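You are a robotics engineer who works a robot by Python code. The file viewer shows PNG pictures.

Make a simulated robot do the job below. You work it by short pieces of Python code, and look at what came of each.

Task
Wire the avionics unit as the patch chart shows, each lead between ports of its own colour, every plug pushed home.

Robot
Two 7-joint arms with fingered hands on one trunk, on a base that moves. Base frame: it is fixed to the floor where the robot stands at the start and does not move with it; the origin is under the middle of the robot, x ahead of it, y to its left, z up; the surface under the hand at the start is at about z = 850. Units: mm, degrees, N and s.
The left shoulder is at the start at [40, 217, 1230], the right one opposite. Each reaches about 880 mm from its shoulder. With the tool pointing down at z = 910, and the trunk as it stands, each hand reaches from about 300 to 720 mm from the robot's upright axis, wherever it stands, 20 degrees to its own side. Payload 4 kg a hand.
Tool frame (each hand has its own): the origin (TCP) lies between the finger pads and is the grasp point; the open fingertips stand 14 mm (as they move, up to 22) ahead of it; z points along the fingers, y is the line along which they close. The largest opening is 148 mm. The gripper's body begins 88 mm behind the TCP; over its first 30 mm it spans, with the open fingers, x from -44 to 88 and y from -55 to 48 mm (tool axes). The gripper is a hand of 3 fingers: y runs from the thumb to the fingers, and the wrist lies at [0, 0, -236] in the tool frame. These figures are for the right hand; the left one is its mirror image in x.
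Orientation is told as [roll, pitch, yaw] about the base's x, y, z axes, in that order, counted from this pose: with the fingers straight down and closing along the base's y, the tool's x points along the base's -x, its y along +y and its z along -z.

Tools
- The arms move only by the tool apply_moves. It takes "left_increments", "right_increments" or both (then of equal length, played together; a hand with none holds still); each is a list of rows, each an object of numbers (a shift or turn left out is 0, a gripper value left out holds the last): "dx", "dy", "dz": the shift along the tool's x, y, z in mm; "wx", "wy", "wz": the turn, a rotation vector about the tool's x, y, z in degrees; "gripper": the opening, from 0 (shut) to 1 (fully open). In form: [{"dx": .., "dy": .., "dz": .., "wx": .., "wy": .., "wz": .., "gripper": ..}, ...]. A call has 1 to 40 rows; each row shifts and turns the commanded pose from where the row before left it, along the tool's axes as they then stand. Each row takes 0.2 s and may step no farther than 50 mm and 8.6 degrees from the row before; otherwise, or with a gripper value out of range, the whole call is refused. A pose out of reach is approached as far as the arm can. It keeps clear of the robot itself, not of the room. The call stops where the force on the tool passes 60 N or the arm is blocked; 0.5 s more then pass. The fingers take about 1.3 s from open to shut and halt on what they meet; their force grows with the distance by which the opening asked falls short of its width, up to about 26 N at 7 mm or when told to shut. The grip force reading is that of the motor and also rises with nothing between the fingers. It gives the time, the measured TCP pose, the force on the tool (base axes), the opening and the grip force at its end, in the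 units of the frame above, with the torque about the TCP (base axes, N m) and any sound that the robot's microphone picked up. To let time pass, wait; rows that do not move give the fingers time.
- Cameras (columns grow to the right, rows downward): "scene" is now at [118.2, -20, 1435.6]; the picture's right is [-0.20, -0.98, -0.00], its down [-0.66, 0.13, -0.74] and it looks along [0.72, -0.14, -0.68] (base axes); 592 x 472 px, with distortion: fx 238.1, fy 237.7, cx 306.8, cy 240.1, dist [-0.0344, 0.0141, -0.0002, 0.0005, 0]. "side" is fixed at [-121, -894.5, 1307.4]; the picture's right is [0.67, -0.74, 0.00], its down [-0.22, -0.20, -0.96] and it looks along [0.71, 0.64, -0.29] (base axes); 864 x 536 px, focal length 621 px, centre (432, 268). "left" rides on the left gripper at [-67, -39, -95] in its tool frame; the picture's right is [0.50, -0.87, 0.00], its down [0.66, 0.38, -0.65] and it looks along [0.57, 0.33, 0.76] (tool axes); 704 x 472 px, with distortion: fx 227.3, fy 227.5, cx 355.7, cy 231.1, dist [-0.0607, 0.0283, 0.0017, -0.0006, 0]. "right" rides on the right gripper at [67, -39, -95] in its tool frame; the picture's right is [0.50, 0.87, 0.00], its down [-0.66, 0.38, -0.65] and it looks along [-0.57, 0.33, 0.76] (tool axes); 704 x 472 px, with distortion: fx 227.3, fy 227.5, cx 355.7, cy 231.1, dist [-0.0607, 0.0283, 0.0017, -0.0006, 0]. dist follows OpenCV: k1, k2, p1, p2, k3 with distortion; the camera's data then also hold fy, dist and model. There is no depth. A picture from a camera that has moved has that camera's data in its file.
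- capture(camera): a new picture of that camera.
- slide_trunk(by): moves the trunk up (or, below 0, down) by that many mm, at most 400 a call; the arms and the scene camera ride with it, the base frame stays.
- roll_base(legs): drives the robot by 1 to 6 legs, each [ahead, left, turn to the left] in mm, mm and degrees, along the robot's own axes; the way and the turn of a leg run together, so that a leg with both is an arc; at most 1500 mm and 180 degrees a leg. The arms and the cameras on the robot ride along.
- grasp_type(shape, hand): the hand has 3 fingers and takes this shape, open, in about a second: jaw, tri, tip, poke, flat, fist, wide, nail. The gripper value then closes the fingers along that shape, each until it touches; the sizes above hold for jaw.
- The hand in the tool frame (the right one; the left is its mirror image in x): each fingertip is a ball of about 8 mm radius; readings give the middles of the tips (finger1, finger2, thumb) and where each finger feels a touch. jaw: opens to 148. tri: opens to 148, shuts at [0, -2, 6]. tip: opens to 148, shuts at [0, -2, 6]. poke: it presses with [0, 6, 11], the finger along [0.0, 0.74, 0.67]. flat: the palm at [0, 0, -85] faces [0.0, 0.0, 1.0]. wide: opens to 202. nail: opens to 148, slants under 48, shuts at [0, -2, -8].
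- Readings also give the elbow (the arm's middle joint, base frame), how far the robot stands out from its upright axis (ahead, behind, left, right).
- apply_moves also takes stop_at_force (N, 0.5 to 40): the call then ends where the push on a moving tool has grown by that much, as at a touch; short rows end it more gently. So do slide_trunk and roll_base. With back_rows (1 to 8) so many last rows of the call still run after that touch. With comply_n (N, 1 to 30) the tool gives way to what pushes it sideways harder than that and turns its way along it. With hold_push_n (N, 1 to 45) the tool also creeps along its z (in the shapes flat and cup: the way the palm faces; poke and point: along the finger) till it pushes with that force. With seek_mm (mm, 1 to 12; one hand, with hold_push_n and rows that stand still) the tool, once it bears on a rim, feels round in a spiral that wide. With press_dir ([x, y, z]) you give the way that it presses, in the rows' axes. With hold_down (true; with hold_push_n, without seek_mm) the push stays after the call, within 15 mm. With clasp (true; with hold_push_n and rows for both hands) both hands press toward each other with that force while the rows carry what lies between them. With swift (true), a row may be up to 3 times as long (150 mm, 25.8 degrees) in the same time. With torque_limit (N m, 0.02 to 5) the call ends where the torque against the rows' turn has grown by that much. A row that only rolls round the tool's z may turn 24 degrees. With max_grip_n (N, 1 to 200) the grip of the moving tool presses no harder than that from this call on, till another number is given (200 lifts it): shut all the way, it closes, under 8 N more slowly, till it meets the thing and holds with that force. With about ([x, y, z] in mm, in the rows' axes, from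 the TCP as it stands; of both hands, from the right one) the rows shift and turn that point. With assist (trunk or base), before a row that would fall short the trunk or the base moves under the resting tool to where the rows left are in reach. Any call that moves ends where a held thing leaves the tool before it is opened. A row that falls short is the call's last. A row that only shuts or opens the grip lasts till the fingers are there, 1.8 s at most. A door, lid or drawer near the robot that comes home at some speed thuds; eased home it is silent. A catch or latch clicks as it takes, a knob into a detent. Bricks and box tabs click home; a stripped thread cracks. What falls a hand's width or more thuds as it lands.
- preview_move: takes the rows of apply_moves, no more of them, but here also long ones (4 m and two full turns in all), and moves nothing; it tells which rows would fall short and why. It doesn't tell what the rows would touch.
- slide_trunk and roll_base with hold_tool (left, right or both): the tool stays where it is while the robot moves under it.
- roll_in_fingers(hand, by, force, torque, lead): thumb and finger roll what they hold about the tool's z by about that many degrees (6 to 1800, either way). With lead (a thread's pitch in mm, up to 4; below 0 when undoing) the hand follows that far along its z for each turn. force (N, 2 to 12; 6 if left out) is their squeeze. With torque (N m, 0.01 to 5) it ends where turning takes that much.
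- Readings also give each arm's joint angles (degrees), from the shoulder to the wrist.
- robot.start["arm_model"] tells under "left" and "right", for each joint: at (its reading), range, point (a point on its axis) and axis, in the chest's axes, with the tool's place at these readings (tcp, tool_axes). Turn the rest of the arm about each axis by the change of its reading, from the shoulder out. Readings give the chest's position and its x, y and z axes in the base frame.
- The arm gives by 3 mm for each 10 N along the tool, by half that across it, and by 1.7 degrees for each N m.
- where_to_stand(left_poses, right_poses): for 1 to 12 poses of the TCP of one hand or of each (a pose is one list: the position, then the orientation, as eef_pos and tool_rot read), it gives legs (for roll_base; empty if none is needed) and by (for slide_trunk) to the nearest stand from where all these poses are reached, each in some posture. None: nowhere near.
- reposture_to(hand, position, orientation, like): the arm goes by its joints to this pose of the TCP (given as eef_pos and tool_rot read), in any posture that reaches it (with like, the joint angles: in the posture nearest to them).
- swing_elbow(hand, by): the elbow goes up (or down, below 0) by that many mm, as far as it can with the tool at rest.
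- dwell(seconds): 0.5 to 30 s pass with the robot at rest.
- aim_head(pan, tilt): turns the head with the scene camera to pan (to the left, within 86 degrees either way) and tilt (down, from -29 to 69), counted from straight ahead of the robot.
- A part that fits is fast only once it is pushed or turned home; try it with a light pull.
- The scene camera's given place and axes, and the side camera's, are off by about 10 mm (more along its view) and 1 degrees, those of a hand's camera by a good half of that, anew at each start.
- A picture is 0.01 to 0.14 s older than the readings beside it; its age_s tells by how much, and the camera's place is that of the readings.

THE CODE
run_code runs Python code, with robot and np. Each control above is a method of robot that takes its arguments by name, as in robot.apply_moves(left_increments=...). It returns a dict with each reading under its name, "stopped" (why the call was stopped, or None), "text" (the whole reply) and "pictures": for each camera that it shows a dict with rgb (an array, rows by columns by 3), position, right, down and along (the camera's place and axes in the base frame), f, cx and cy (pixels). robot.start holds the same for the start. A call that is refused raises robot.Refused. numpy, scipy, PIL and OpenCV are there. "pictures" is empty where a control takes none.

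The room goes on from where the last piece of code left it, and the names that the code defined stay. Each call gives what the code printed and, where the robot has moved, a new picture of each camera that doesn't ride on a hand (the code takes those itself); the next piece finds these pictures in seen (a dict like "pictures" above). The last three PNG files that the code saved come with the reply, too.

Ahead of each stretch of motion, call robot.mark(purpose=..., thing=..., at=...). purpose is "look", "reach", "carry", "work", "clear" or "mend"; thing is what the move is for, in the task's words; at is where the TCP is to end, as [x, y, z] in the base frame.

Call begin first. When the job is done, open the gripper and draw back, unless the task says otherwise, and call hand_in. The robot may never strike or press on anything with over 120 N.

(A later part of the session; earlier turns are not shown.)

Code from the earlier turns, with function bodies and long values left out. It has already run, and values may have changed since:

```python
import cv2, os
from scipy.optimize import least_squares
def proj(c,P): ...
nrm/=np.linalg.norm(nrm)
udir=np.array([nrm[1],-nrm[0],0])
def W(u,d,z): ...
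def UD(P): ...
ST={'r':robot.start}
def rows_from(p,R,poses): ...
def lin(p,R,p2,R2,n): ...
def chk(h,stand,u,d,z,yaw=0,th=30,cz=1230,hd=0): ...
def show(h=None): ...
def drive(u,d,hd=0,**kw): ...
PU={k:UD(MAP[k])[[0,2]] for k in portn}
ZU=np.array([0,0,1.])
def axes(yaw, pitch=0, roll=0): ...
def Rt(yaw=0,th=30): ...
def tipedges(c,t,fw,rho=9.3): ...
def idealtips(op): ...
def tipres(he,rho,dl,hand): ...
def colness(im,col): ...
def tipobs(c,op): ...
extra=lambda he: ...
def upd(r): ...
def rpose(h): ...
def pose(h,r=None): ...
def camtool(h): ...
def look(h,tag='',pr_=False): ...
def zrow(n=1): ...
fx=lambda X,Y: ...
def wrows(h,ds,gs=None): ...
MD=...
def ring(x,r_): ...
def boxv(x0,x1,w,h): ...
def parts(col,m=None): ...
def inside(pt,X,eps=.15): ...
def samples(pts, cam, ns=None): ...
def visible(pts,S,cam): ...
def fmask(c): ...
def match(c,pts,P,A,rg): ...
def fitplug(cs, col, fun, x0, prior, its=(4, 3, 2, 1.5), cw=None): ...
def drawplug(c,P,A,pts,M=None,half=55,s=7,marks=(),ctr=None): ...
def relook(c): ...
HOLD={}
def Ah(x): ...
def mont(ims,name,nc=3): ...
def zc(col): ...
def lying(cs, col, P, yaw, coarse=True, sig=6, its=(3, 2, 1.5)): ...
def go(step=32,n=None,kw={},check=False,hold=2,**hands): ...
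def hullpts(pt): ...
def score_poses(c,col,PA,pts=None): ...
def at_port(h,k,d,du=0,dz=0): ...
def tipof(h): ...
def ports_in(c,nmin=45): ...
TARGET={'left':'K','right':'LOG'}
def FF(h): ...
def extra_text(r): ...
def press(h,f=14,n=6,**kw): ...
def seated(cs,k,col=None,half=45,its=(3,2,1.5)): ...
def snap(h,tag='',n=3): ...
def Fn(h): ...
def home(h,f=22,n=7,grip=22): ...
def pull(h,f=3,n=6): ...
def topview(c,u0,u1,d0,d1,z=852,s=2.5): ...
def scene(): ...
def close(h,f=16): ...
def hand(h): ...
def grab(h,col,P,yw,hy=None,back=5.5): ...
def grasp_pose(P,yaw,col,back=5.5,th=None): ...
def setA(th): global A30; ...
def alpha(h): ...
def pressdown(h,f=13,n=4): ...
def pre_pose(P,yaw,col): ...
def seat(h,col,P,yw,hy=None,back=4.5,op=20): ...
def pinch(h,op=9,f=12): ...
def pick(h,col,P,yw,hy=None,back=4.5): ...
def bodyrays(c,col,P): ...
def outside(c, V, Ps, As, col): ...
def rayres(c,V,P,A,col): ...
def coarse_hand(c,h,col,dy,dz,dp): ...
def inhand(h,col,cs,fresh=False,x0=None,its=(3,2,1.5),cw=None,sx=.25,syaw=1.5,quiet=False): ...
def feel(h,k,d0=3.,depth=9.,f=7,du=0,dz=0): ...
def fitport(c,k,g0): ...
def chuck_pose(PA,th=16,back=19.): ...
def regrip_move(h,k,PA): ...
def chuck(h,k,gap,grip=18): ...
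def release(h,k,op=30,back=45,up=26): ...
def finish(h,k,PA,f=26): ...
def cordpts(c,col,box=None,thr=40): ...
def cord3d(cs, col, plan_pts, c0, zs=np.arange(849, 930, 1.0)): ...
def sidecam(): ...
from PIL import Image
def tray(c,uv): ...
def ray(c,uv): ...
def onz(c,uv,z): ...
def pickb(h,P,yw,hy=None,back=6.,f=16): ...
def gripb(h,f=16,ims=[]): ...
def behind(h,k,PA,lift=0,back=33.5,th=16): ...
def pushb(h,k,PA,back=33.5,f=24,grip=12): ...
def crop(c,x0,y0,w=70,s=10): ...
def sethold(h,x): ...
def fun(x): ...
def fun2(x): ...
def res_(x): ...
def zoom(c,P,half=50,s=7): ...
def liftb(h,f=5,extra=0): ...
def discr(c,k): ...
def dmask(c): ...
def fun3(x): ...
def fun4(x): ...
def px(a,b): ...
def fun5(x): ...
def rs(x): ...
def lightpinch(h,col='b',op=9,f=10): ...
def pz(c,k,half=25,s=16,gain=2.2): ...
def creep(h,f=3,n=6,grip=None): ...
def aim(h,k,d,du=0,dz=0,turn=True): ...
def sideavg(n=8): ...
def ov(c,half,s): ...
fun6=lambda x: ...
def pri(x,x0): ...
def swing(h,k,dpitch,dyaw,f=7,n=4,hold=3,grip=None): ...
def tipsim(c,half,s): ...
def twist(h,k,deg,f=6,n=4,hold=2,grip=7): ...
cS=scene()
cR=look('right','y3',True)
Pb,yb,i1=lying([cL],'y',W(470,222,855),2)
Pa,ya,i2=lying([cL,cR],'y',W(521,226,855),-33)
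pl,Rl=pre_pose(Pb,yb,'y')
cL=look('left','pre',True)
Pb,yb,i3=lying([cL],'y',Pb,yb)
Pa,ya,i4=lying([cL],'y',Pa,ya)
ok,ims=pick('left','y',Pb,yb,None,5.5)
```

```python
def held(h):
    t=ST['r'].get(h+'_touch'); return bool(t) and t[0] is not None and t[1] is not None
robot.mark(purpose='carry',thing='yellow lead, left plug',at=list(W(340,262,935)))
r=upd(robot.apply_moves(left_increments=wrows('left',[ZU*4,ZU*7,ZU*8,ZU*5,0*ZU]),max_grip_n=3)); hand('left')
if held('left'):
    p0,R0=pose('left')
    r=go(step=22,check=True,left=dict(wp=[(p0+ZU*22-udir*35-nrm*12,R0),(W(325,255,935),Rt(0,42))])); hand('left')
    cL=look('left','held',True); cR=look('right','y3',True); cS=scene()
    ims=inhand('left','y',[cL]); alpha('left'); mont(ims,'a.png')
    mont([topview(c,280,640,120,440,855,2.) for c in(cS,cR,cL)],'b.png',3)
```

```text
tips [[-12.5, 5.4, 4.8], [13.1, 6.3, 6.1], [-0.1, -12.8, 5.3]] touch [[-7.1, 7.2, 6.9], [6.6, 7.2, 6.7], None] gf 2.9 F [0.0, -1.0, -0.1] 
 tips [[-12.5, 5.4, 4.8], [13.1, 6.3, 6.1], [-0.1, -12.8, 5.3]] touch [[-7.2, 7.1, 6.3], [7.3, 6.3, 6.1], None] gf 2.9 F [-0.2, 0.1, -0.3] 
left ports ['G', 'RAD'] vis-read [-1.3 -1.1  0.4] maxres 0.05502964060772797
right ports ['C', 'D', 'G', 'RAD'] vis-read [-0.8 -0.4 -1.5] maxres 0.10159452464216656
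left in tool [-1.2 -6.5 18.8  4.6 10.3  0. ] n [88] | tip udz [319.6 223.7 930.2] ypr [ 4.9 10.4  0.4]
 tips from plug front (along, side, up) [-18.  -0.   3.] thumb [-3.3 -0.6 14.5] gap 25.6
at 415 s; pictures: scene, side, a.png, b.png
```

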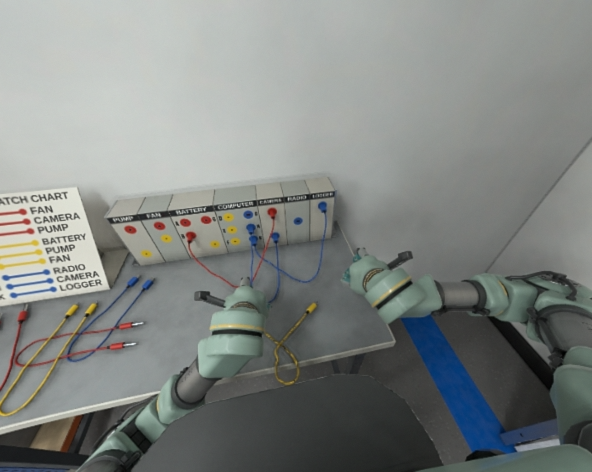

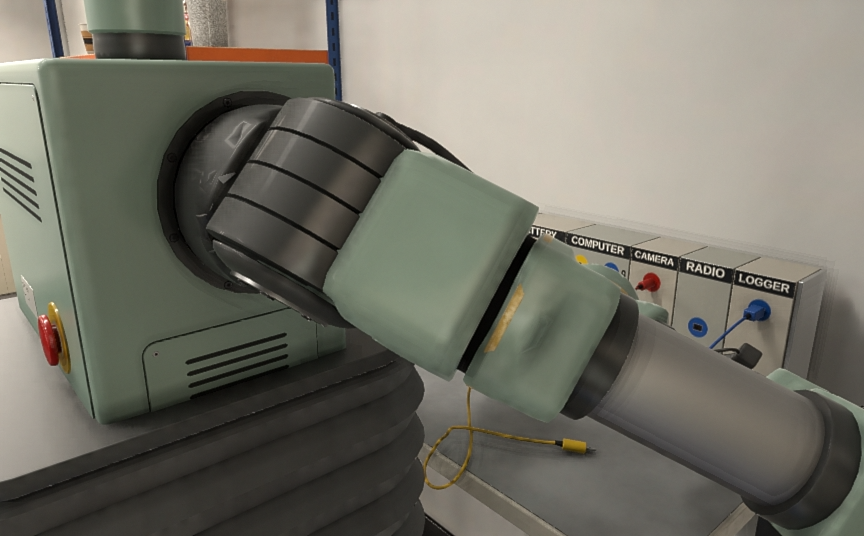

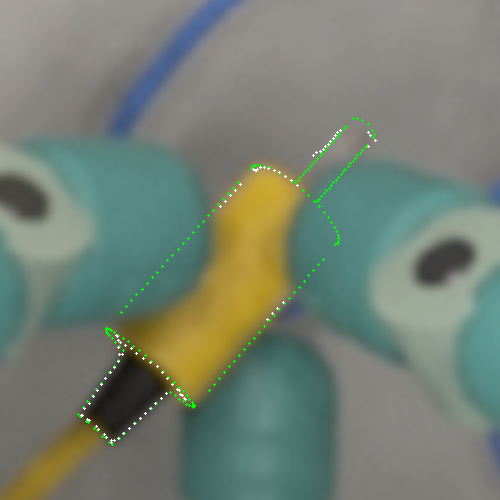

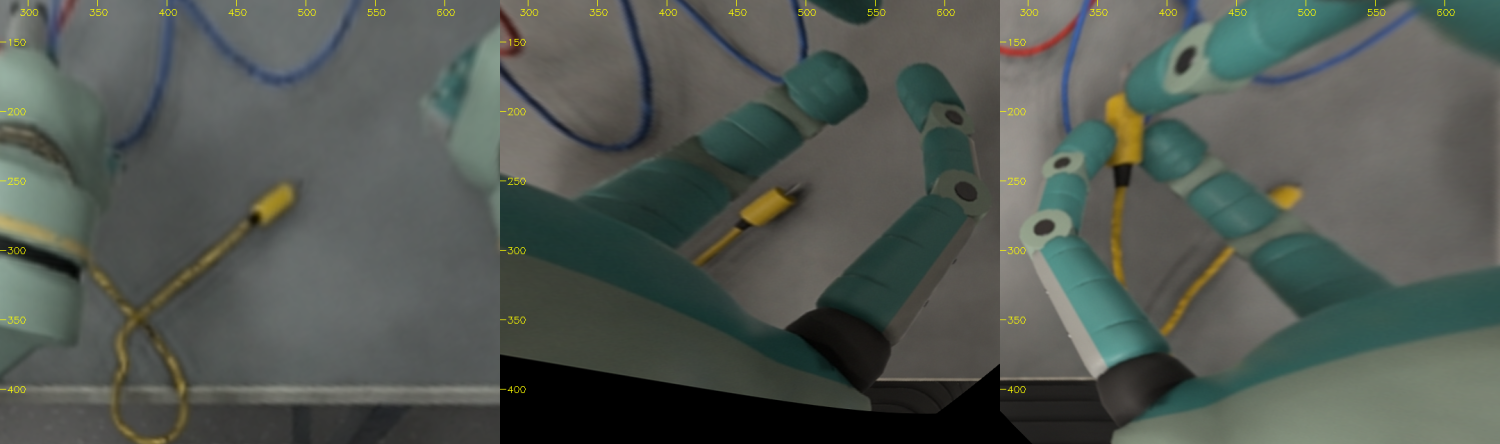

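```python
Pa,ya,i2=lying([cR,cS],'y',W(473,269,855),-52); mont(i2,'a.png')
for su,sd,hd in [(372,720,0),(300,720,0),(230,720,0),(160,720,0),(230,760,0),(230,760,-20),(160,760,-20)]:
    print((su,sd,hd),'R',chk('right',(su,sd),469,273,868,ya,42,hd=hd),'\n     L',chk('left',(su,sd),290,240,935,-35,42,hd=hd))
print(ST['r']['text'].split('stands out')[1][:60]); print({k:(v['range']) for k,v in enumerate(robot.start['arm_model']['right']['joints'])} if 'joints' in robot.start['arm_model']['right'] else list(robot.start['arm_model']['right']))
```

```text
lying y [473.5 268.6 855.5] -54.5 n [173, 183]
(372, 720, 0) R (np.True_, array([  11.,  -19.,  -31.,  103.,  -11., -135.,  -68.]), array([129., -81., 903.]), np.float64(0.49), 4) 
     L (np.True_, array([  62.,   45.,  -85.,  131.,   45.,  -73., -100.]), array([ 281.,  456., 1101.]), np.float64(0.3), 13)
(300, 720, 0) R (np.True_, array([  10.,  -13.,  -25.,  112.,   -8., -132.,  -77.]), array([ 123., -123.,  888.]), np.float64(0.51), 10) 
     L (np.True_, array([ 61.,  33., -85., 127.,  47., -84., -93.]), array([ 320.,  389., 1077.]), np.float64(0.31), 17)
(230, 720, 0) R (np.True_, array([   9.,   -5.,  -19.,  118.,   -2., -131.,  -82.]), array([ 121., -171.,  878.]), np.float64(0.49), 18) 
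     L (np.True_, array([ 61.,  21., -85., 121.,  48., -91., -89.]), array([ 346.,  318., 1064.]), np.float64(0.32), 23)
(160, 720, 0) R (np.True_, array([   9.,    5.,  -14.,  121.,   10., -132.,  -81.]), array([ 121., -238.,  876.]), np.float64(0.44), 23) 
     L (np.True_, array([ 62.,   9., -86., 113.,  48., -94., -86.]), array([ 358.,  247., 1060.]), np.float64(0.34), 31)
(230, 760, 0) R (np.True_, array([  15.,   -3.,  -20.,  110.,    3., -132.,  -77.]), array([ 159., -185.,  888.]), np.float64(0.5), 20) 
     L (np.True_, array([ 64.,  21., -86., 114.,  48., -82., -95.]), array([ 354.,  319., 1080.]), np.float64(0.35), 30)
(230, 760, -20) R (np.True_, array([  29.,   -5.,  -46.,   94.,   19., -134.,  -62.]), array([ 231., -161.,  926.]), np.float64(0.48), 18) 
     L (np.True_, array([ 57.,  42., -79., 129.,  47., -94., -81.]), array([ 283.,  440., 1077.]), np.float64(0.29), 15)
(160, 760, -20) R (np.True_, array([  35.,    8.,  -51.,   97.,   34., -135.,  -55.]), array([ 262., -241.,  945.]), np.float64(0.42), 29) 
     L (np.True_, array([ 59.,  30., -80., 121.,  49., -99., -78.]), array([ 323.,  376., 1068.]), np.float64(0.31), 23)
: [514.0, 276.0, 328.0, 552.0]
chest position: [75.7, -416.7
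['at', 'range', 'point', 'axis', 'slides', 'tcp', 'tool_axes']
at 415 s; pictures: a.png
```

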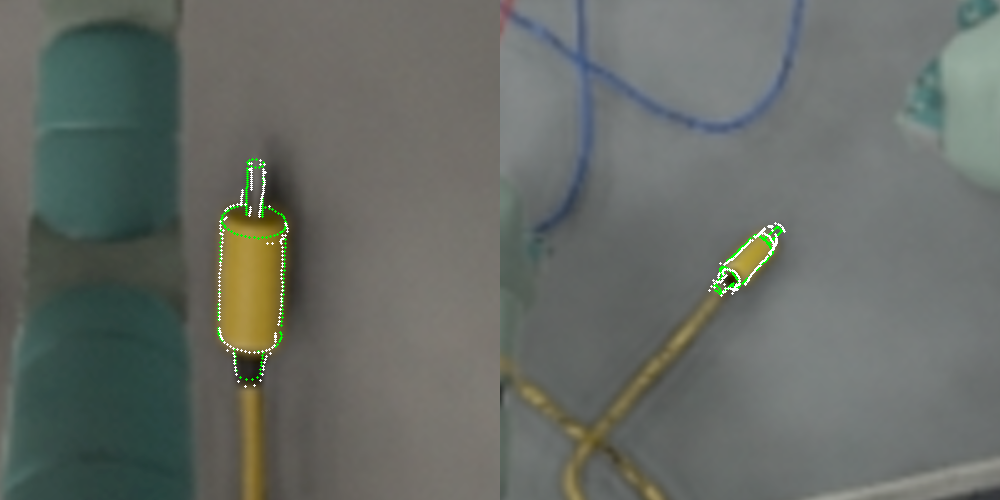

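```python
robot.mark(purpose='reach',thing='yellow lead, right plug',at=list(W(465,276,868)))
r=go(step=26,check=True,left=dict(wp=[(W(300,238,930),Rt(-38,42))]),right=dict(wp=[(W(540,250,945),Rt(-15,42))]),hold=0)
r=drive(195,750,-10,hold_tool='both'); show(); hand('left')
cL=look('left','held',True); cR=look('right','y3',True); cS=scene()
mont([topview(c,250,610,120,460,855,2.) for c in(cS,cR,cL)],'b.png',3)
```

```text
base [200.9 752.2   0. ] -10.514018445974957
left udz [310.7 239.5 928.6] rot [ 11.9   0.2 -38.9] F [-0.1, -0.5, 0.2] open 16.0 gf 2.6 q [  41.   19.  -59.  119.   47.  -99. -107.] elb [-55. 413. 977.]
right udz [548.8 252.3 947.2] rot [ 12.2  -0.2 -15.7] F [-0.1, -1.1, -0.1] open 19.3 gf 0.1 q [ 54.  52. -70. 126.  51. -98. -74.] elb [ 721.  593. 1095.]
 tips [[-12.5, 5.4, 4.8], [13.1, 6.3, 6.1], [-0.1, -12.8, 5.3]] touch [[-6.6, 6.2, 6.1], [6.5, 6.5, 5.8], None] gf 2.6 F [-0.1, -0.5, 0.2] 
left ports [] vis-read [ 0.1 -0.5  0. ] maxres None
right ports ['C', 'D', 'G', 'RAD'] vis-read [-1.3 -0.2 -2.4] maxres 0.1100315763163735
at 431 s; pictures: scene, side, b.png
```

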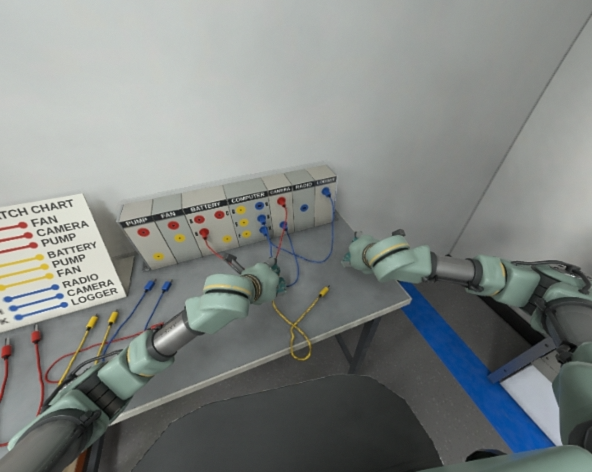

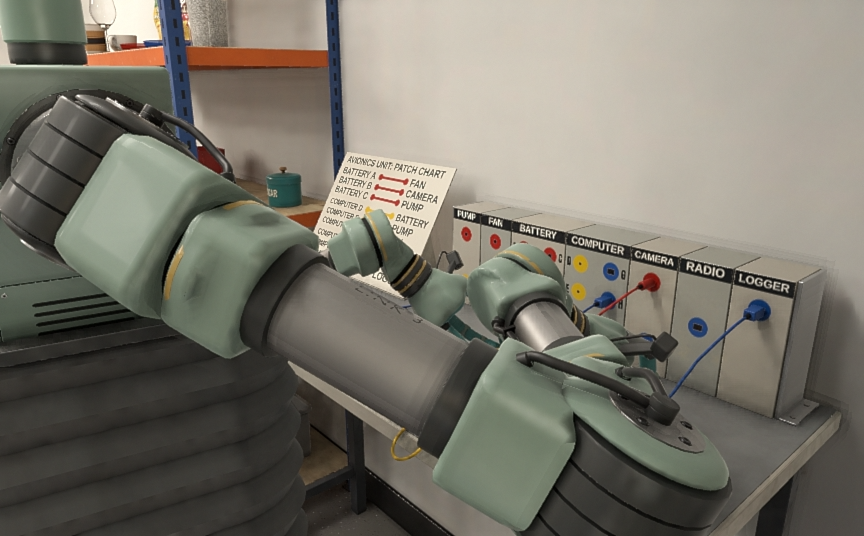

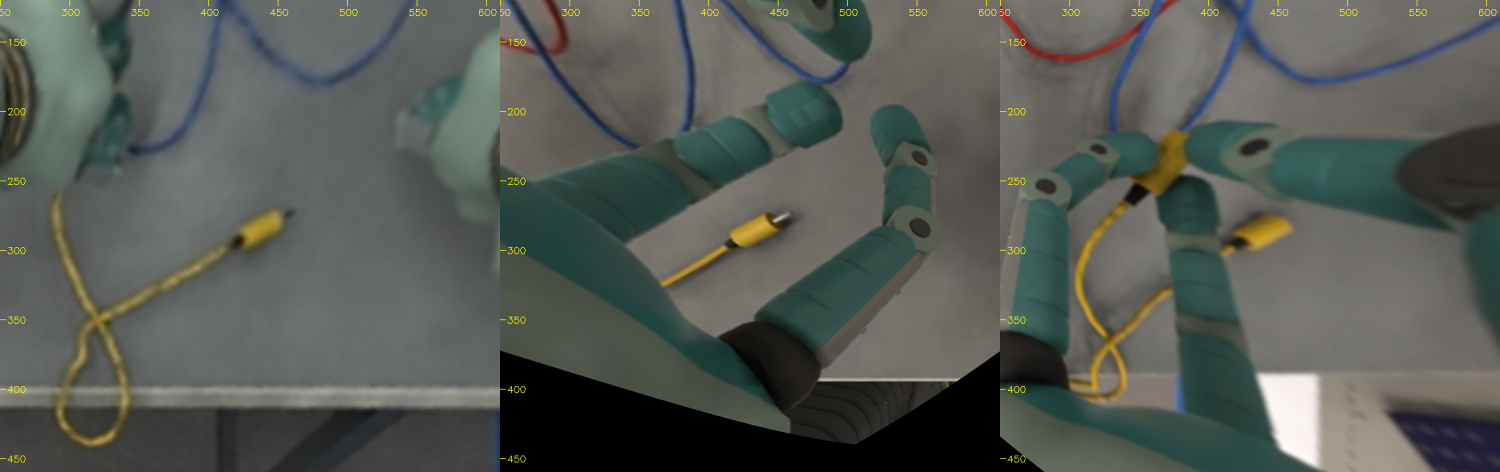

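```python
ims=inhand('left','y',[cL]); alpha('left')
TARGET['left']='FANy'
pl,Rl=at_port('left','FANy',18)
robot.mark(purpose='carry',thing='yellow plug to FAN',at=list(pl))
r=go(step=24,check=True,left=dict(wp=[(W(200,275,955),Rt(-25,44)),(W(95,235,985),Rt(-10,46)),(pl-nrm*50+ZU*8,Rl),(pl,Rl)]),
     right=dict(wp=[(W(460,210,1020),Rt(15,32)),(W(330,135,1060),Rt(52,26))])); show(); hand('left')
cL=look('left','port',True); cR=look('right','port',True); cS=scene()
mont([topview(c,-20,520,0,440,855,1.6) for c in(cS,)],'b.png',3); Image.fromarray(np.hstack([cL['rgb'],cR['rgb']])).save('c.png')
ims+=inhand('left','y',[cL]); alpha('left'); print(UD(tipof('left'))-[PU['FANy'][0],0,PU['FANy'][1]])
p,R=pose('left'); H_=HOLD['left']; ims+=[drawplug(cR,p+R@H_['P'],R@H_['A'],parts('y'),half=25,s=10)]; mont(ims,'a.png')
```

```text
left in tool [-0.  -5.3 20.6  0.7  4.4  0. ] n [103] | tip udz [330.8 213.8 919.9] ypr [-38.    4.6  -0.2]
 tips from plug front (along, side, up) [-18.5  -0.1   3.3] thumb [-5.1  0.1 16.2] gap 25.6
left udz [ 78.1  50.  959.7] rot [16.4  0.2 -0.6] F [0.5, -0.1, -0.2] open 16.0 gf 3.0 q [  48.   30.  -41.   98.   53. -104. -100.] elb [-122.  387. 1031.]
right udz [ 329.8  136.5 1060.6] rot [-3.9  0.  52. ] F [-0.6, 0.5, 0.3] open 19.3 gf 0.0 q [ 104.   32. -125.   94.   22.    8. -109.] elb [ 648.  470. 1291.]
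 tips [[-12.5, 5.4, 4.8], [13.1, 6.3, 6.1], [-0.1, -12.8, 5.3]] touch [[-7.1, 6.4, 6.1], [6.6, 6.8, 7.0], None] gf 3.0 F [0.5, -0.1, -0.2] 
left ports ['FANr', 'PUMPy', 'FANy'] vis-read [-1.3 -0.8 -1.6] maxres 0.41231795907032165
right ports ['A', 'C', 'BATy', 'D', 'E', 'F', 'G'] vis-read [ 0.8 -1.9 -1.5] maxres 0.18850283601096862
left in tool [-0.4 -7.4 17.8  1.8 13.  -0. ] n [76] | tip udz [ 76.4  18.2 952.3] ypr [1.1 8.6 0.1]
 tips from plug front (along, side, up) [-18.   -0.1   2.5] thumb [-2.8 -0.1 13.3] gap 25.6
[-3.2 18.2  5.2]
at 439 s; pictures: scene, side, b.png, c.png, a.png
```

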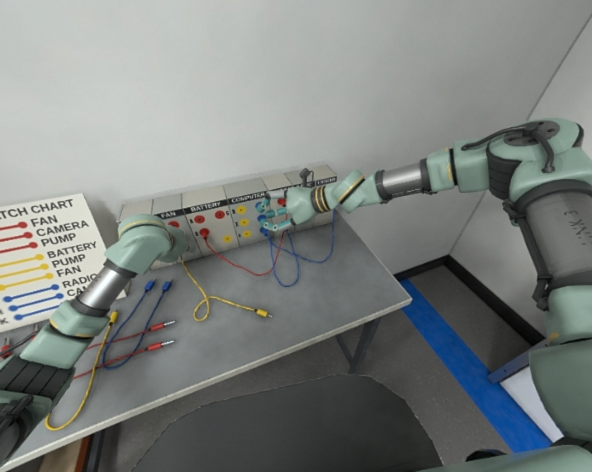

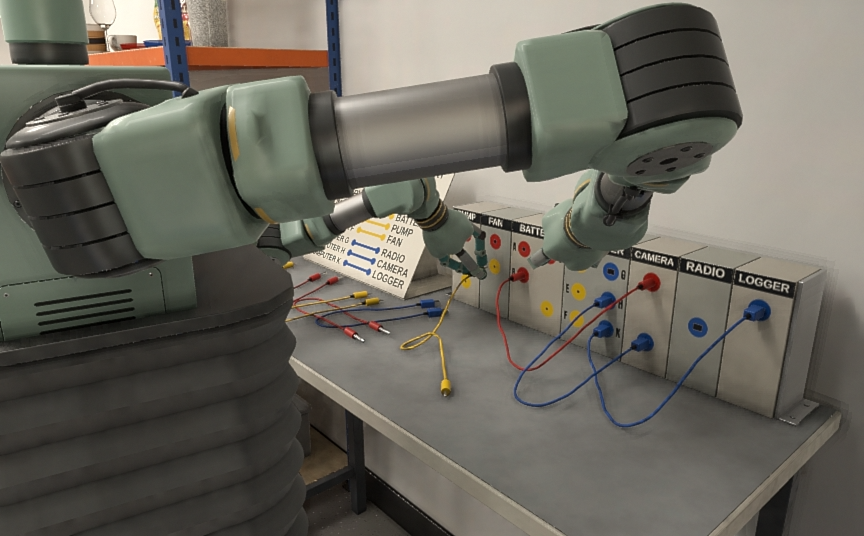

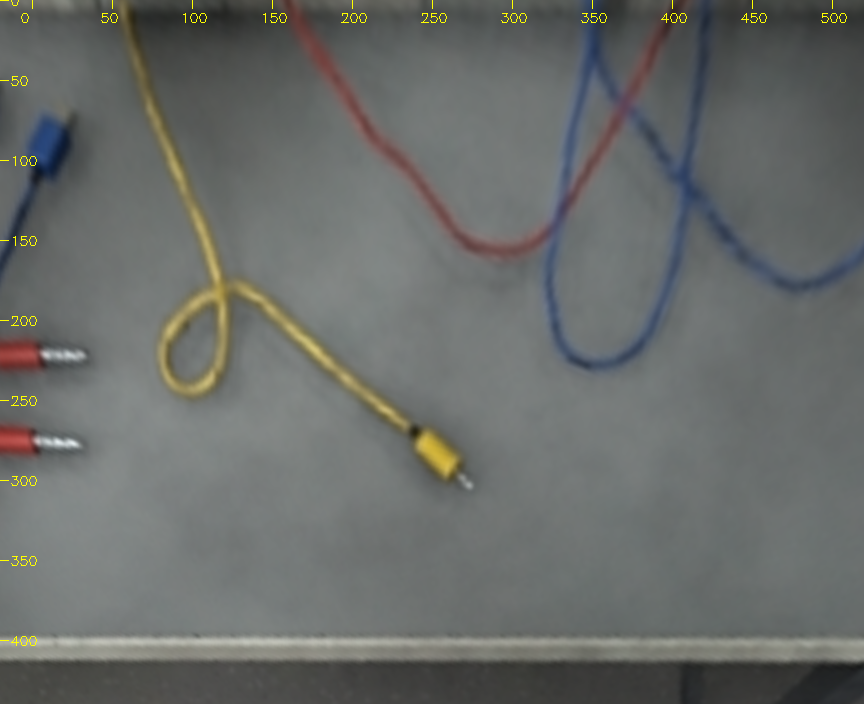

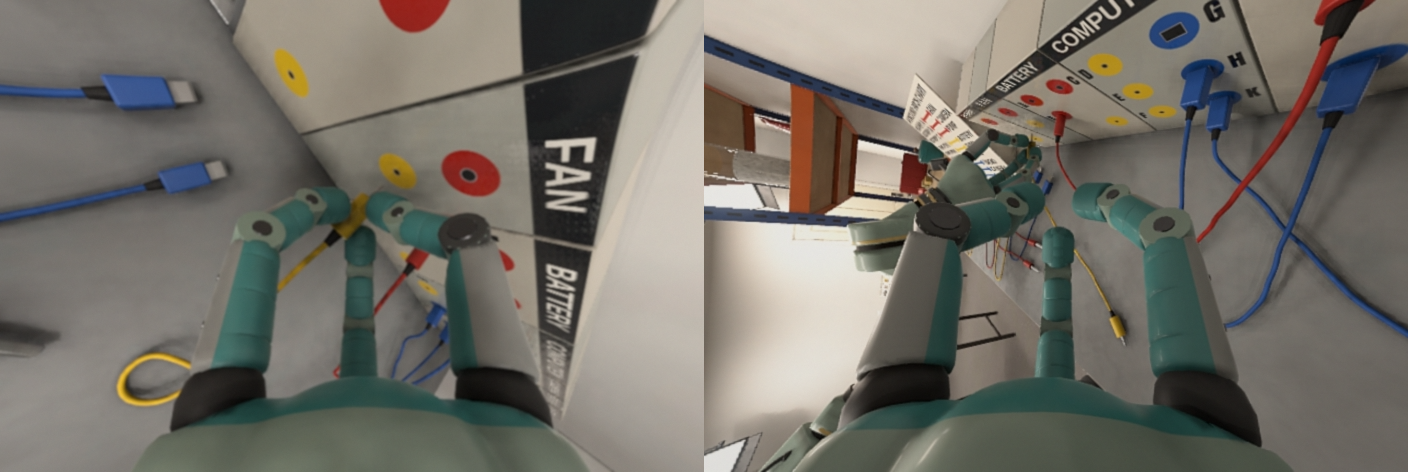

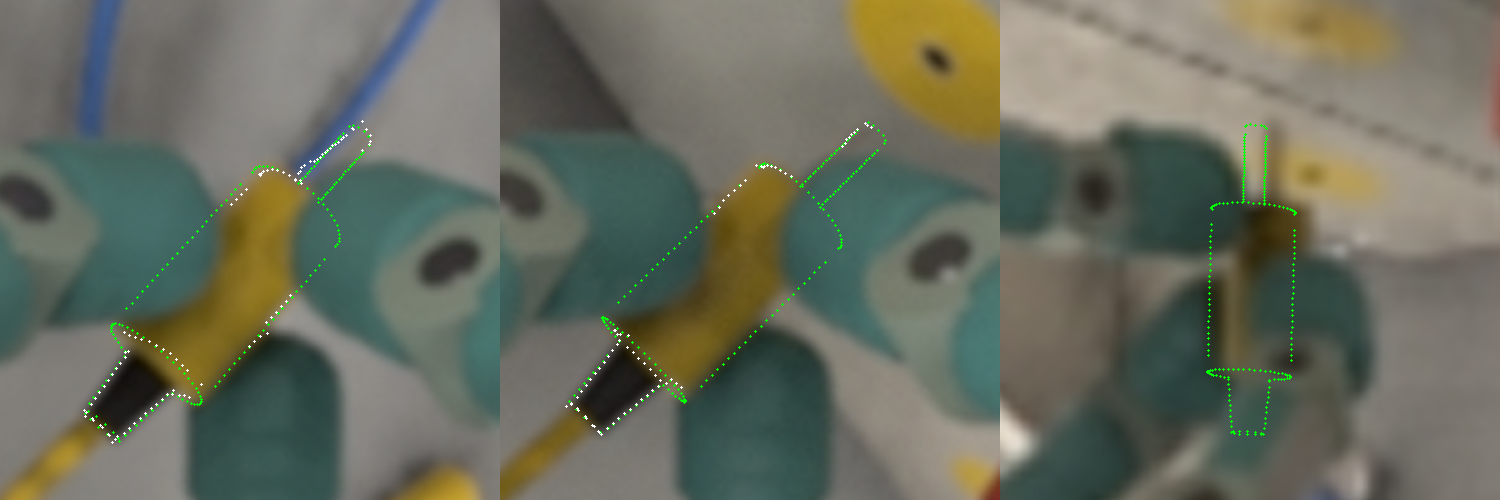

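```python
import inspect
cL=look('left','a',True); cR=look('right','a',True)
ims=inhand('left','y',[cL,cR]); alpha('left')
print(UD(tipof('left'))-[PU['FANy'][0],0,PU['FANy'][1]])
mont(ims,'a.png',2)
mont([cL['rgb'],cR['rgb']],'b.png',2)
```

```text
left ports ['FANr', 'PUMPy', 'FANy'] vis-read [-1.3 -0.8 -1.6] maxres 0.40734675200707215
right ports ['A', 'C', 'BATy', 'D', 'E', 'F', 'G'] vis-read [ 0.8 -1.9 -1.5] maxres 0.18625771987427697
left in tool [ 0.1 -7.1 18.5  0.6 10.9 -0. ] n [72, 16] | tip udz [ 77.1  17.9 951. ] ypr [-0.1  6.5  0. ]
 tips from plug front (along, side, up) [-18.2  -0.    2.7] thumb [-3.4  0.3 14. ] gap 25.6
[-2.4 17.9  3.9]
at 439 s; pictures: a.png, b.png
```

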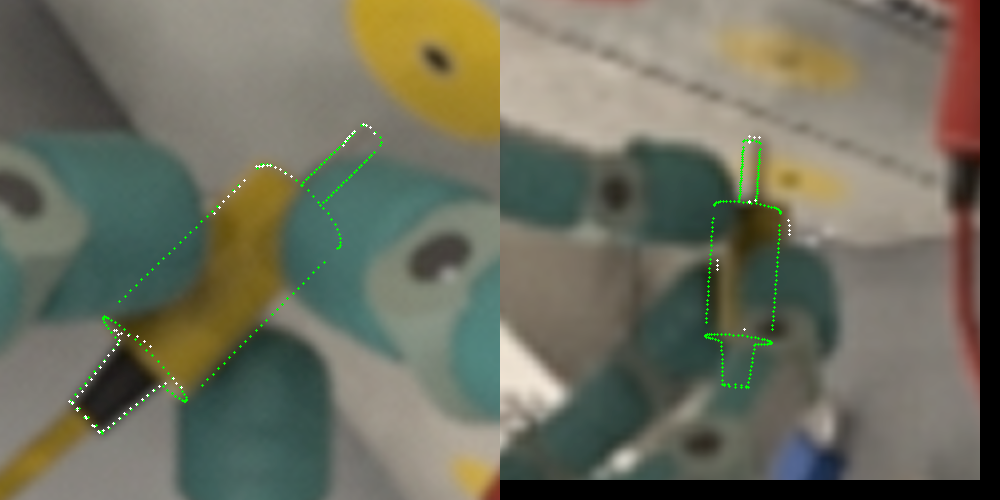

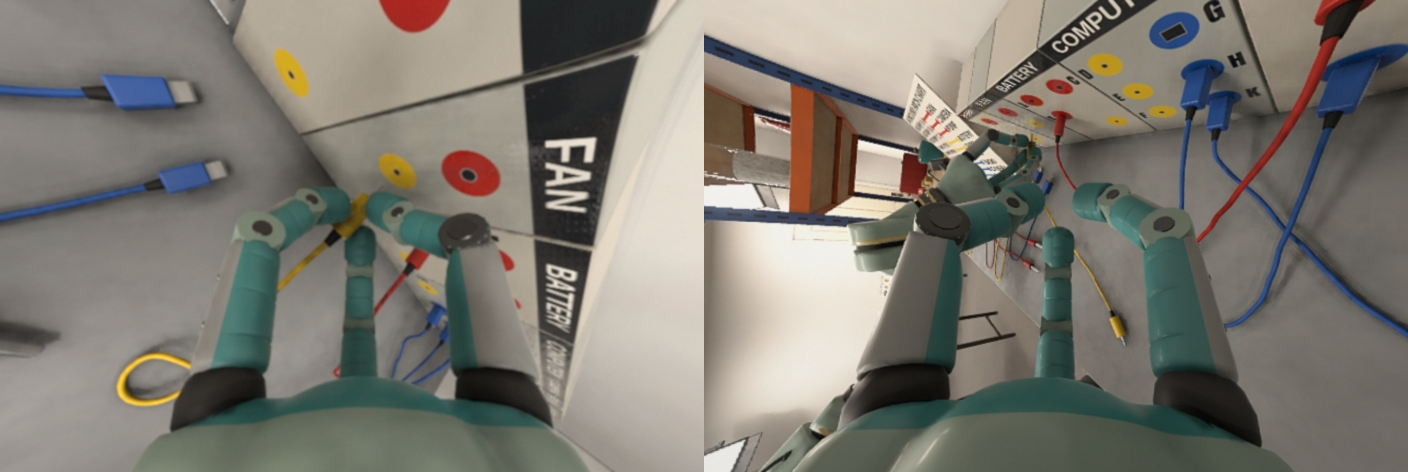

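```python
def zc(c,P,half,s,gain=2.2,marks=()):
    u0=proj(c,P)[0]; x0,y0=int(u0[0]-half),int(u0[1]-half)
    im=cv2.resize(c['rgb'][y0:y0+2*half,x0:x0+2*half],None,fx=s,fy=s,interpolation=cv2.INTER_CUBIC)
    im=np.clip((im.astype(float)-im.mean())*gain+135,0,255).astype(np.uint8)
    for q in marks:
        t=np.round((proj(c,q)[0]-[x0,y0]+.5)*s).astype(int); cv2.circle(im,tuple(int(v) for v in t),3,(255,0,0),-1)
    print('origin',x0,y0,'scale',s); return im
def avglook(h,n=6):
    c=look(h,'avg'); ims=[c['rgb'].astype(float)]
    for i in range(n-1): ims.append(robot.capture(camera=h)['pictures'][h]['rgb'].astype(float))
    c['rgb']=np.mean(ims,0).round().astype(np.uint8); return c
cL=avglook('left'); cR=avglook('right')
p,R=pose('left'); H=HOLD['left']; P=p+R@H['P']; A=R@H['A']
mk=[P,P+A[:,0]*13.5,P-A[:,0]*26.8,P-A[:,0]*36.5]
mont([zc(cL,P,40,11,marks=mk),zc(cR,P,22,20,marks=mk)],'a.png',2); print(ST['r'].get('t'))
```

```text
origin 328 161 scale 11
origin 303 120 scale 20
439.4
at 439 s; pictures: a.png
```

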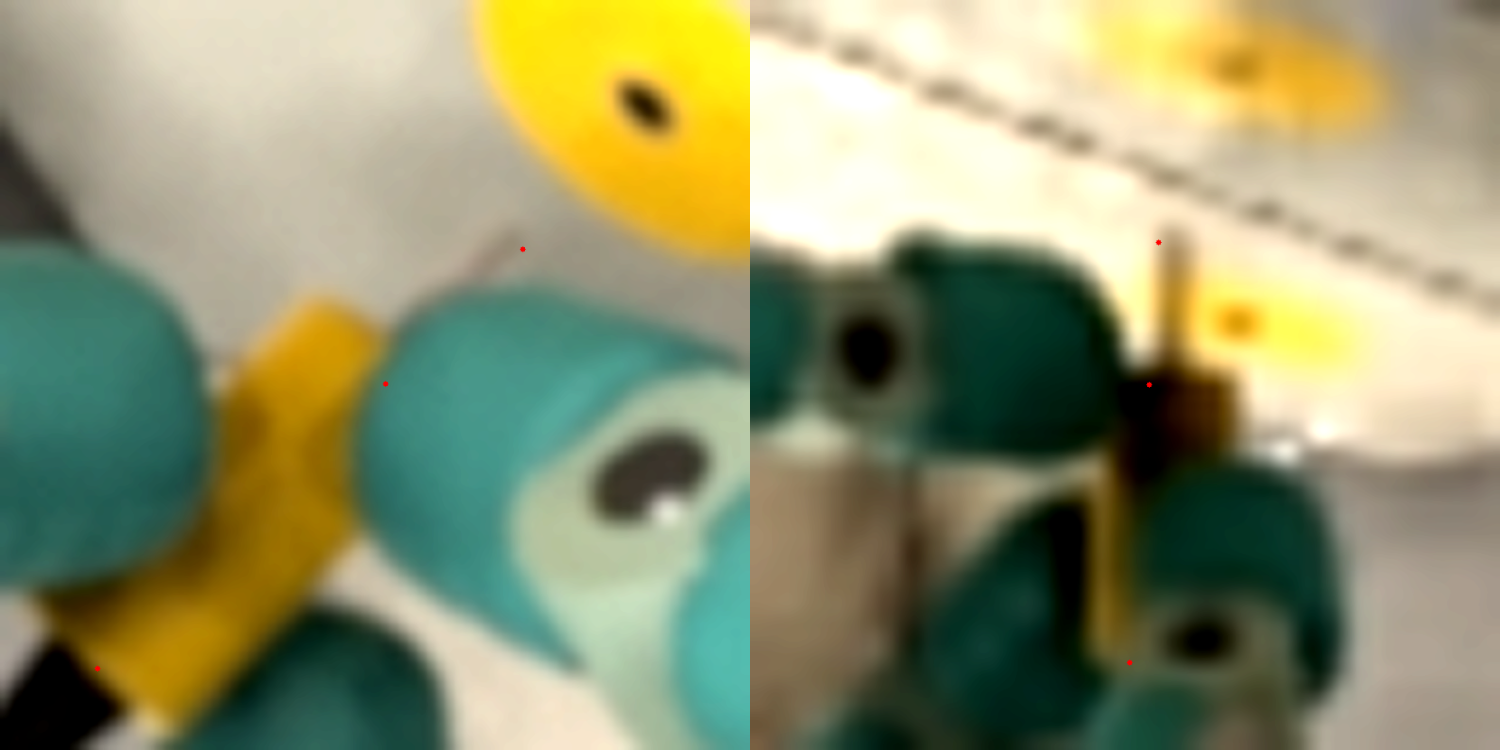

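```python
def tri2(obs,P0):
    f=least_squares(lambda q:np.concatenate([proj(c,q)[0]-uv for c,uv in obs]),P0); return f.x,f.fun
O_=np.array([PU['FANy'][0],0,PU['FANy'][1]])
q,e=tri2([(cL,[383.4,186.6]),(cR,[327.5,133.0])],tipof('left')); print(UD(q)-O_,e)
print(proj(cR,W(PU['FANy'][0],0,PU['FANy'][1])),303+(1237-750)/17.045-.5,120+67/17.045-.5)
print(proj(cL,W(PU['FANy'][0],0,PU['FANy'][1])),328+645/9.375-.5,161+106/9.375-.5)
```

```text
[-1.6 16.6  2.5] [ 0.1 -0.   0.   0.2]
[[331.  123.5]] 331.07142857142856 123.43077148723965
[[396.5 171.5]] 396.3 171.80666666666667
at 439 s; pictures: none, as the robot has not moved
```

```python
def shift_hold(h,tipw):
    p,R=pose(h); d=R.T@(tipw-tipof(h)); HOLD[h]['P']=HOLD[h]['P']+d; HOLD[h]['x']=np.r_[HOLD[h]['P'],HOLD[h]['x'][3:]]
shift_hold('left',q)
def aim2(h,k,d,du=0,dz=0,pitch=0,yaw=0,n=3):
    H=HOLD[h]; p,R=pose(h); R1=axes(yaw,pitch)@H['A'].T; p1=W(PU[k][0]+du,d,PU[k][1]+dz)-R1@(H['P']+H['A'][:,0]*MD[H['col']]['pl'])
    robot.mark(purpose='carry',thing='plug to port '+k,at=list(p1))
    r=upd(robot.apply_moves(**{h+'_increments':rows_from(p,R,lin(p,R,p1,R1,n)+[(p1,R1)]*2)}))
    c=look(h,'aim'); print('aim tip-port',UD(tipof(h))-[PU[k][0],0,PU[k][1]],Fn(h)); hand(h); return c
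c=aim2('left','FANy',3.5,pitch=3)
cL=avglook('left',4); cR=avglook('right',4)
p,R=pose('left'); H=HOLD['left']; P=p+R@H['P']; A=R@H['A']
mk=[P,P+A[:,0]*13.5,P-A[:,0]*26.8,W(PU['FANy'][0],0,PU['FANy'][1])]
mont([zc(cL,P+A[:,0]*8,25,15,marks=mk),zc(cR,P+A[:,0]*8,15,25,marks=mk)],'a.png',2)
```

```text
aim tip-port [ 0.3  3.4 -0.1] [ 0.2 -0.9 -0.1]
 tips [[-12.5, 5.4, 4.8], [13.1, 6.3, 6.1], [-0.1, -12.8, 5.3]] touch [[-7.1, 7.3, 5.6], [6.5, 7.1, 7.1], None] gf 2.4 F [0.9, -0.3, -0.1] 
origin 352 167 scale 15
origin 315 114 scale 25
at 441 s; pictures: scene, side, a.png
```

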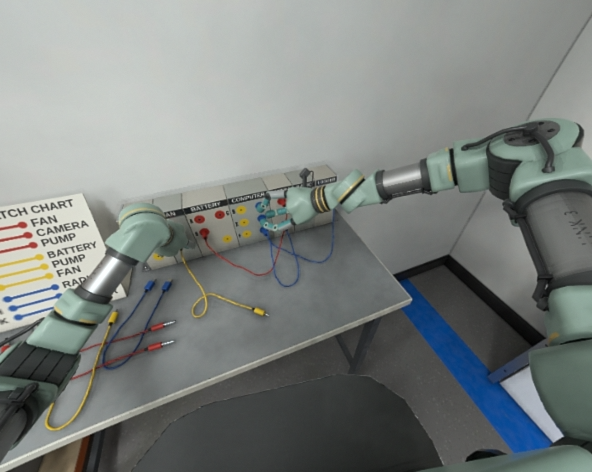

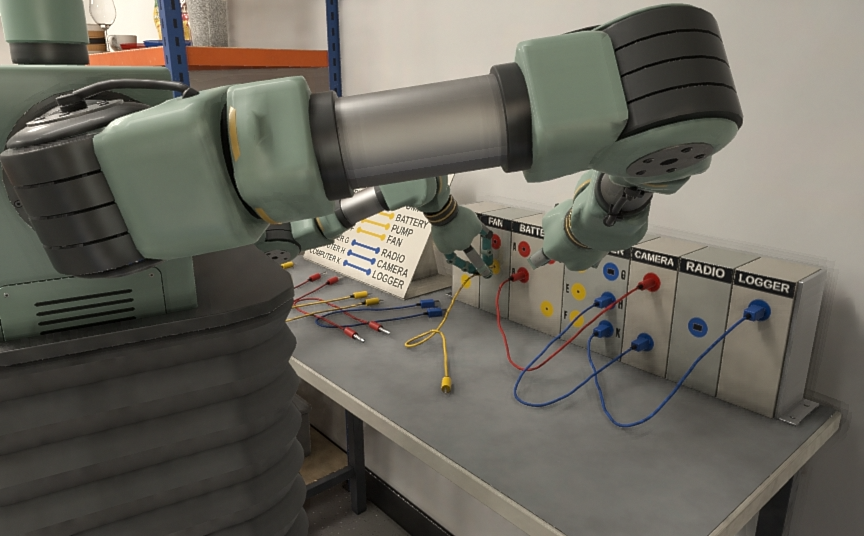

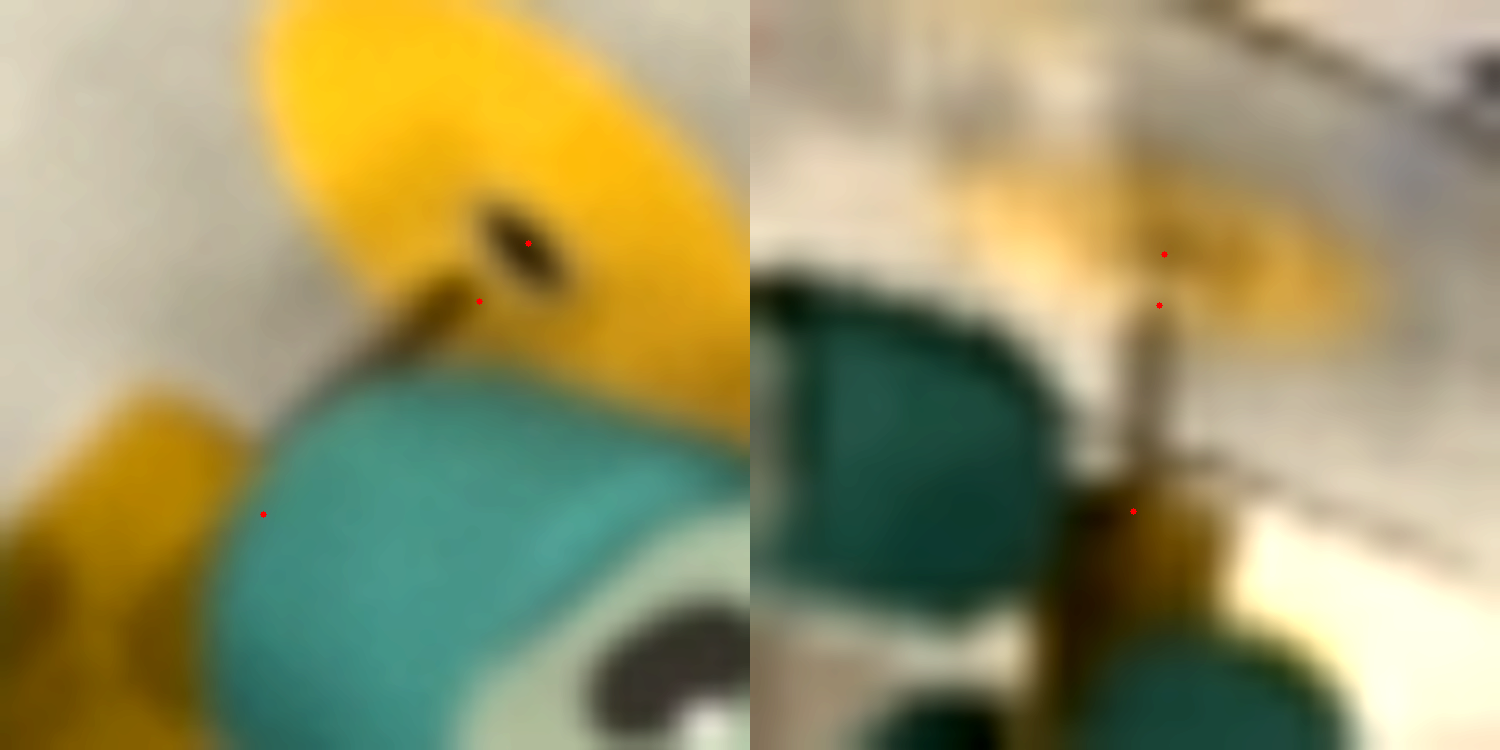

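```python
robot.mark(purpose='work',thing='yellow plug into FAN yellow port',at=list(pose('left')[0]+nrm*11))
p,R=pose('left'); ps=[(p+nrm*s_-ZU*.3,R) for s_ in (2,4,6,8,9.5,10.5,10.5,10.5)]
r=upd(robot.apply_moves(left_increments=rows_from(p,R,ps),stop_at_force=4)); print(extra_text(r),r['stopped'],Fn('left')); hand('left')
cL=avglook('left',4); cR=avglook('right',4); print(UD(tipof('left'))-O_)
p,R=pose('left'); H=HOLD['left']; P=p+R@H['P']; A=R@H['A']
mk=[P,P+A[:,0]*13.5,P-A[:,0]*26.8,W(PU['FANy'][0],0,PU['FANy'][1])]
mont([zc(cL,P-A[:,0]*3,37,10,marks=mk),zc(cR,P,20,18,marks=mk)],'a.png',2)
```

```text
STOPPED: stopped in row 8 (left hand): the held thing left the tool; the commanded pose is now the measured one
['stopped in row 8 (left hand): the held thing left the tool; the commanded pose is now the measured one'] stopped in row 8 (left hand): the held thing left the tool; the commanded pose is now the measured one [ 0.3 -0.7  0.8]
 tips [[-9.9, 6.5, 5.3], [11.8, 6.2, 4.7], [-0.1, -12.8, 5.3]] touch [[-5.7, 8.3, 10.1], [5.0, 6.4, 8.4], None] gf 2.7 F [0.7, -0.4, 0.8] 
[-0.1 -6.4  0.1]
origin 328 166 scale 10
origin 310 107 scale 18
at 443 s; pictures: scene, side, a.png
```

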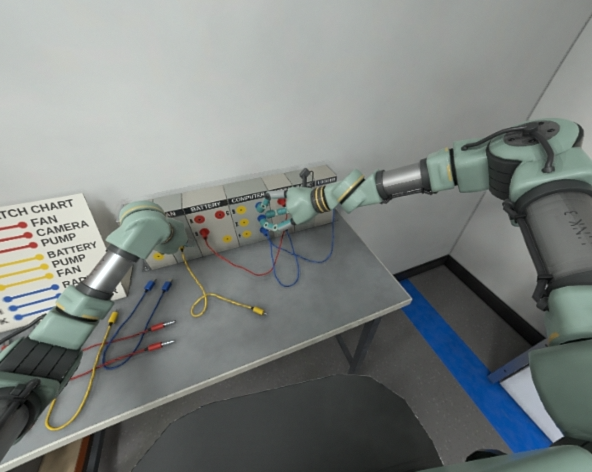

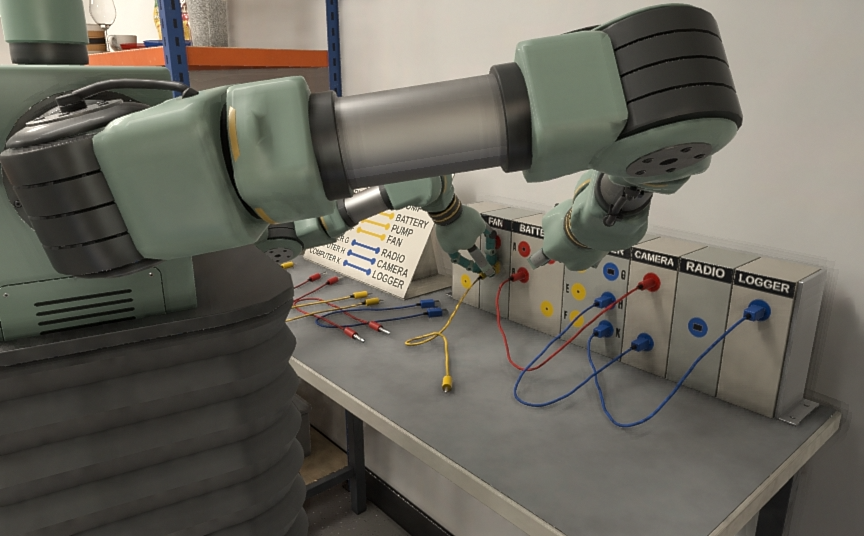

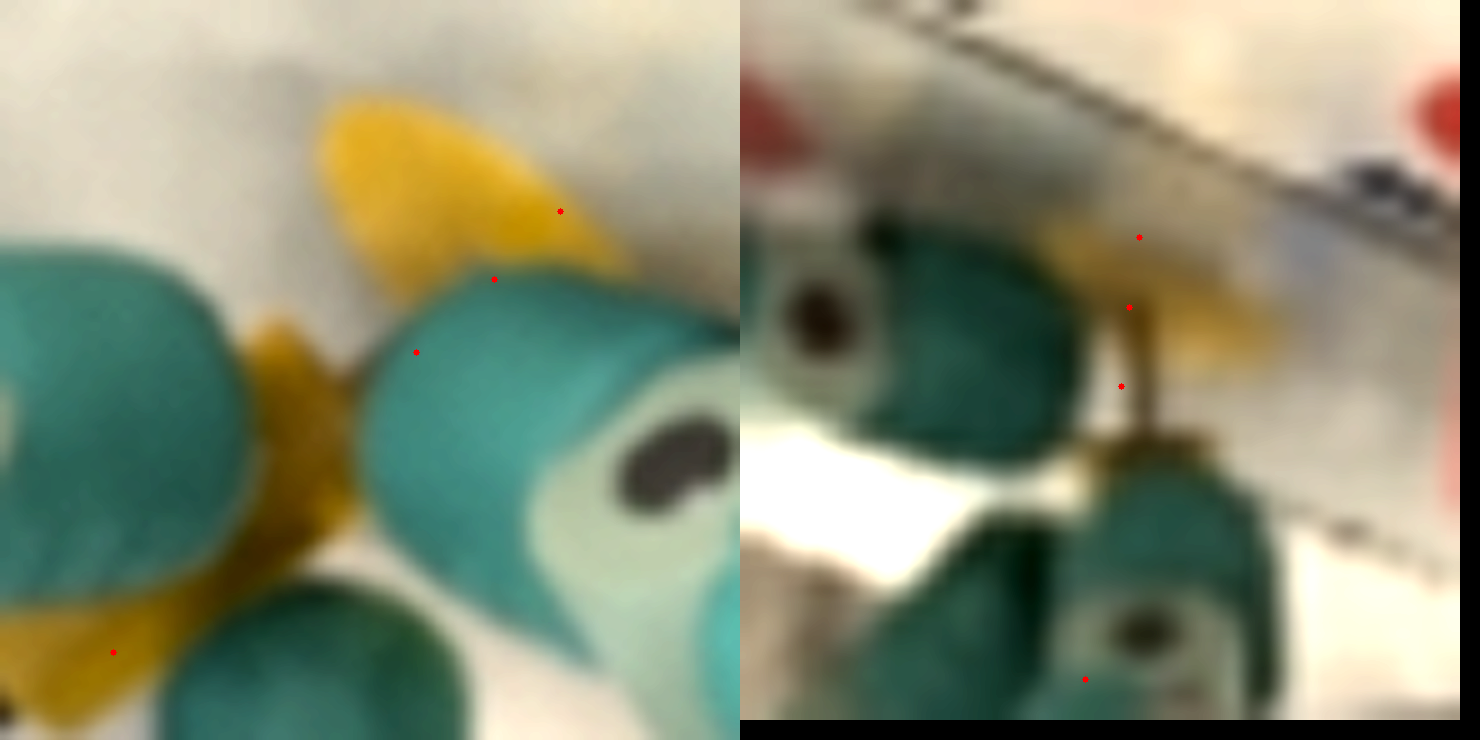

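```python
mont([zc(cL,P-A[:,0]*15,60,6,gain=1.6),zc(cR,P-A[:,0]*15,40,9,gain=1.6)],'a.png',2)
cs=sideavg(); mont([zc(cs,P-A[:,0]*15,30,12,gain=1.6)],'b.png',1)
r=ST['r']; p,R=pose('left')
print([UD(p+R@q)-O_ for q in np.array(r['left_fingertips'])],[UD(p+R@np.array(q))-O_ for q in r['left_touch'] if q is not None])
```

```text
origin 292 157 scale 6
origin 289 97 scale 9
origin 456 238 scale 12
[array([-11.1,  27. ,   2.2]), array([10.6, 27.4,  2.9]), array([-1.2, 12.4, 14.7])] [array([-6.9, 25.3, -2.6]), array([ 3.8, 25.1, -0. ])]
at 443 s; pictures: a.png, b.png
```

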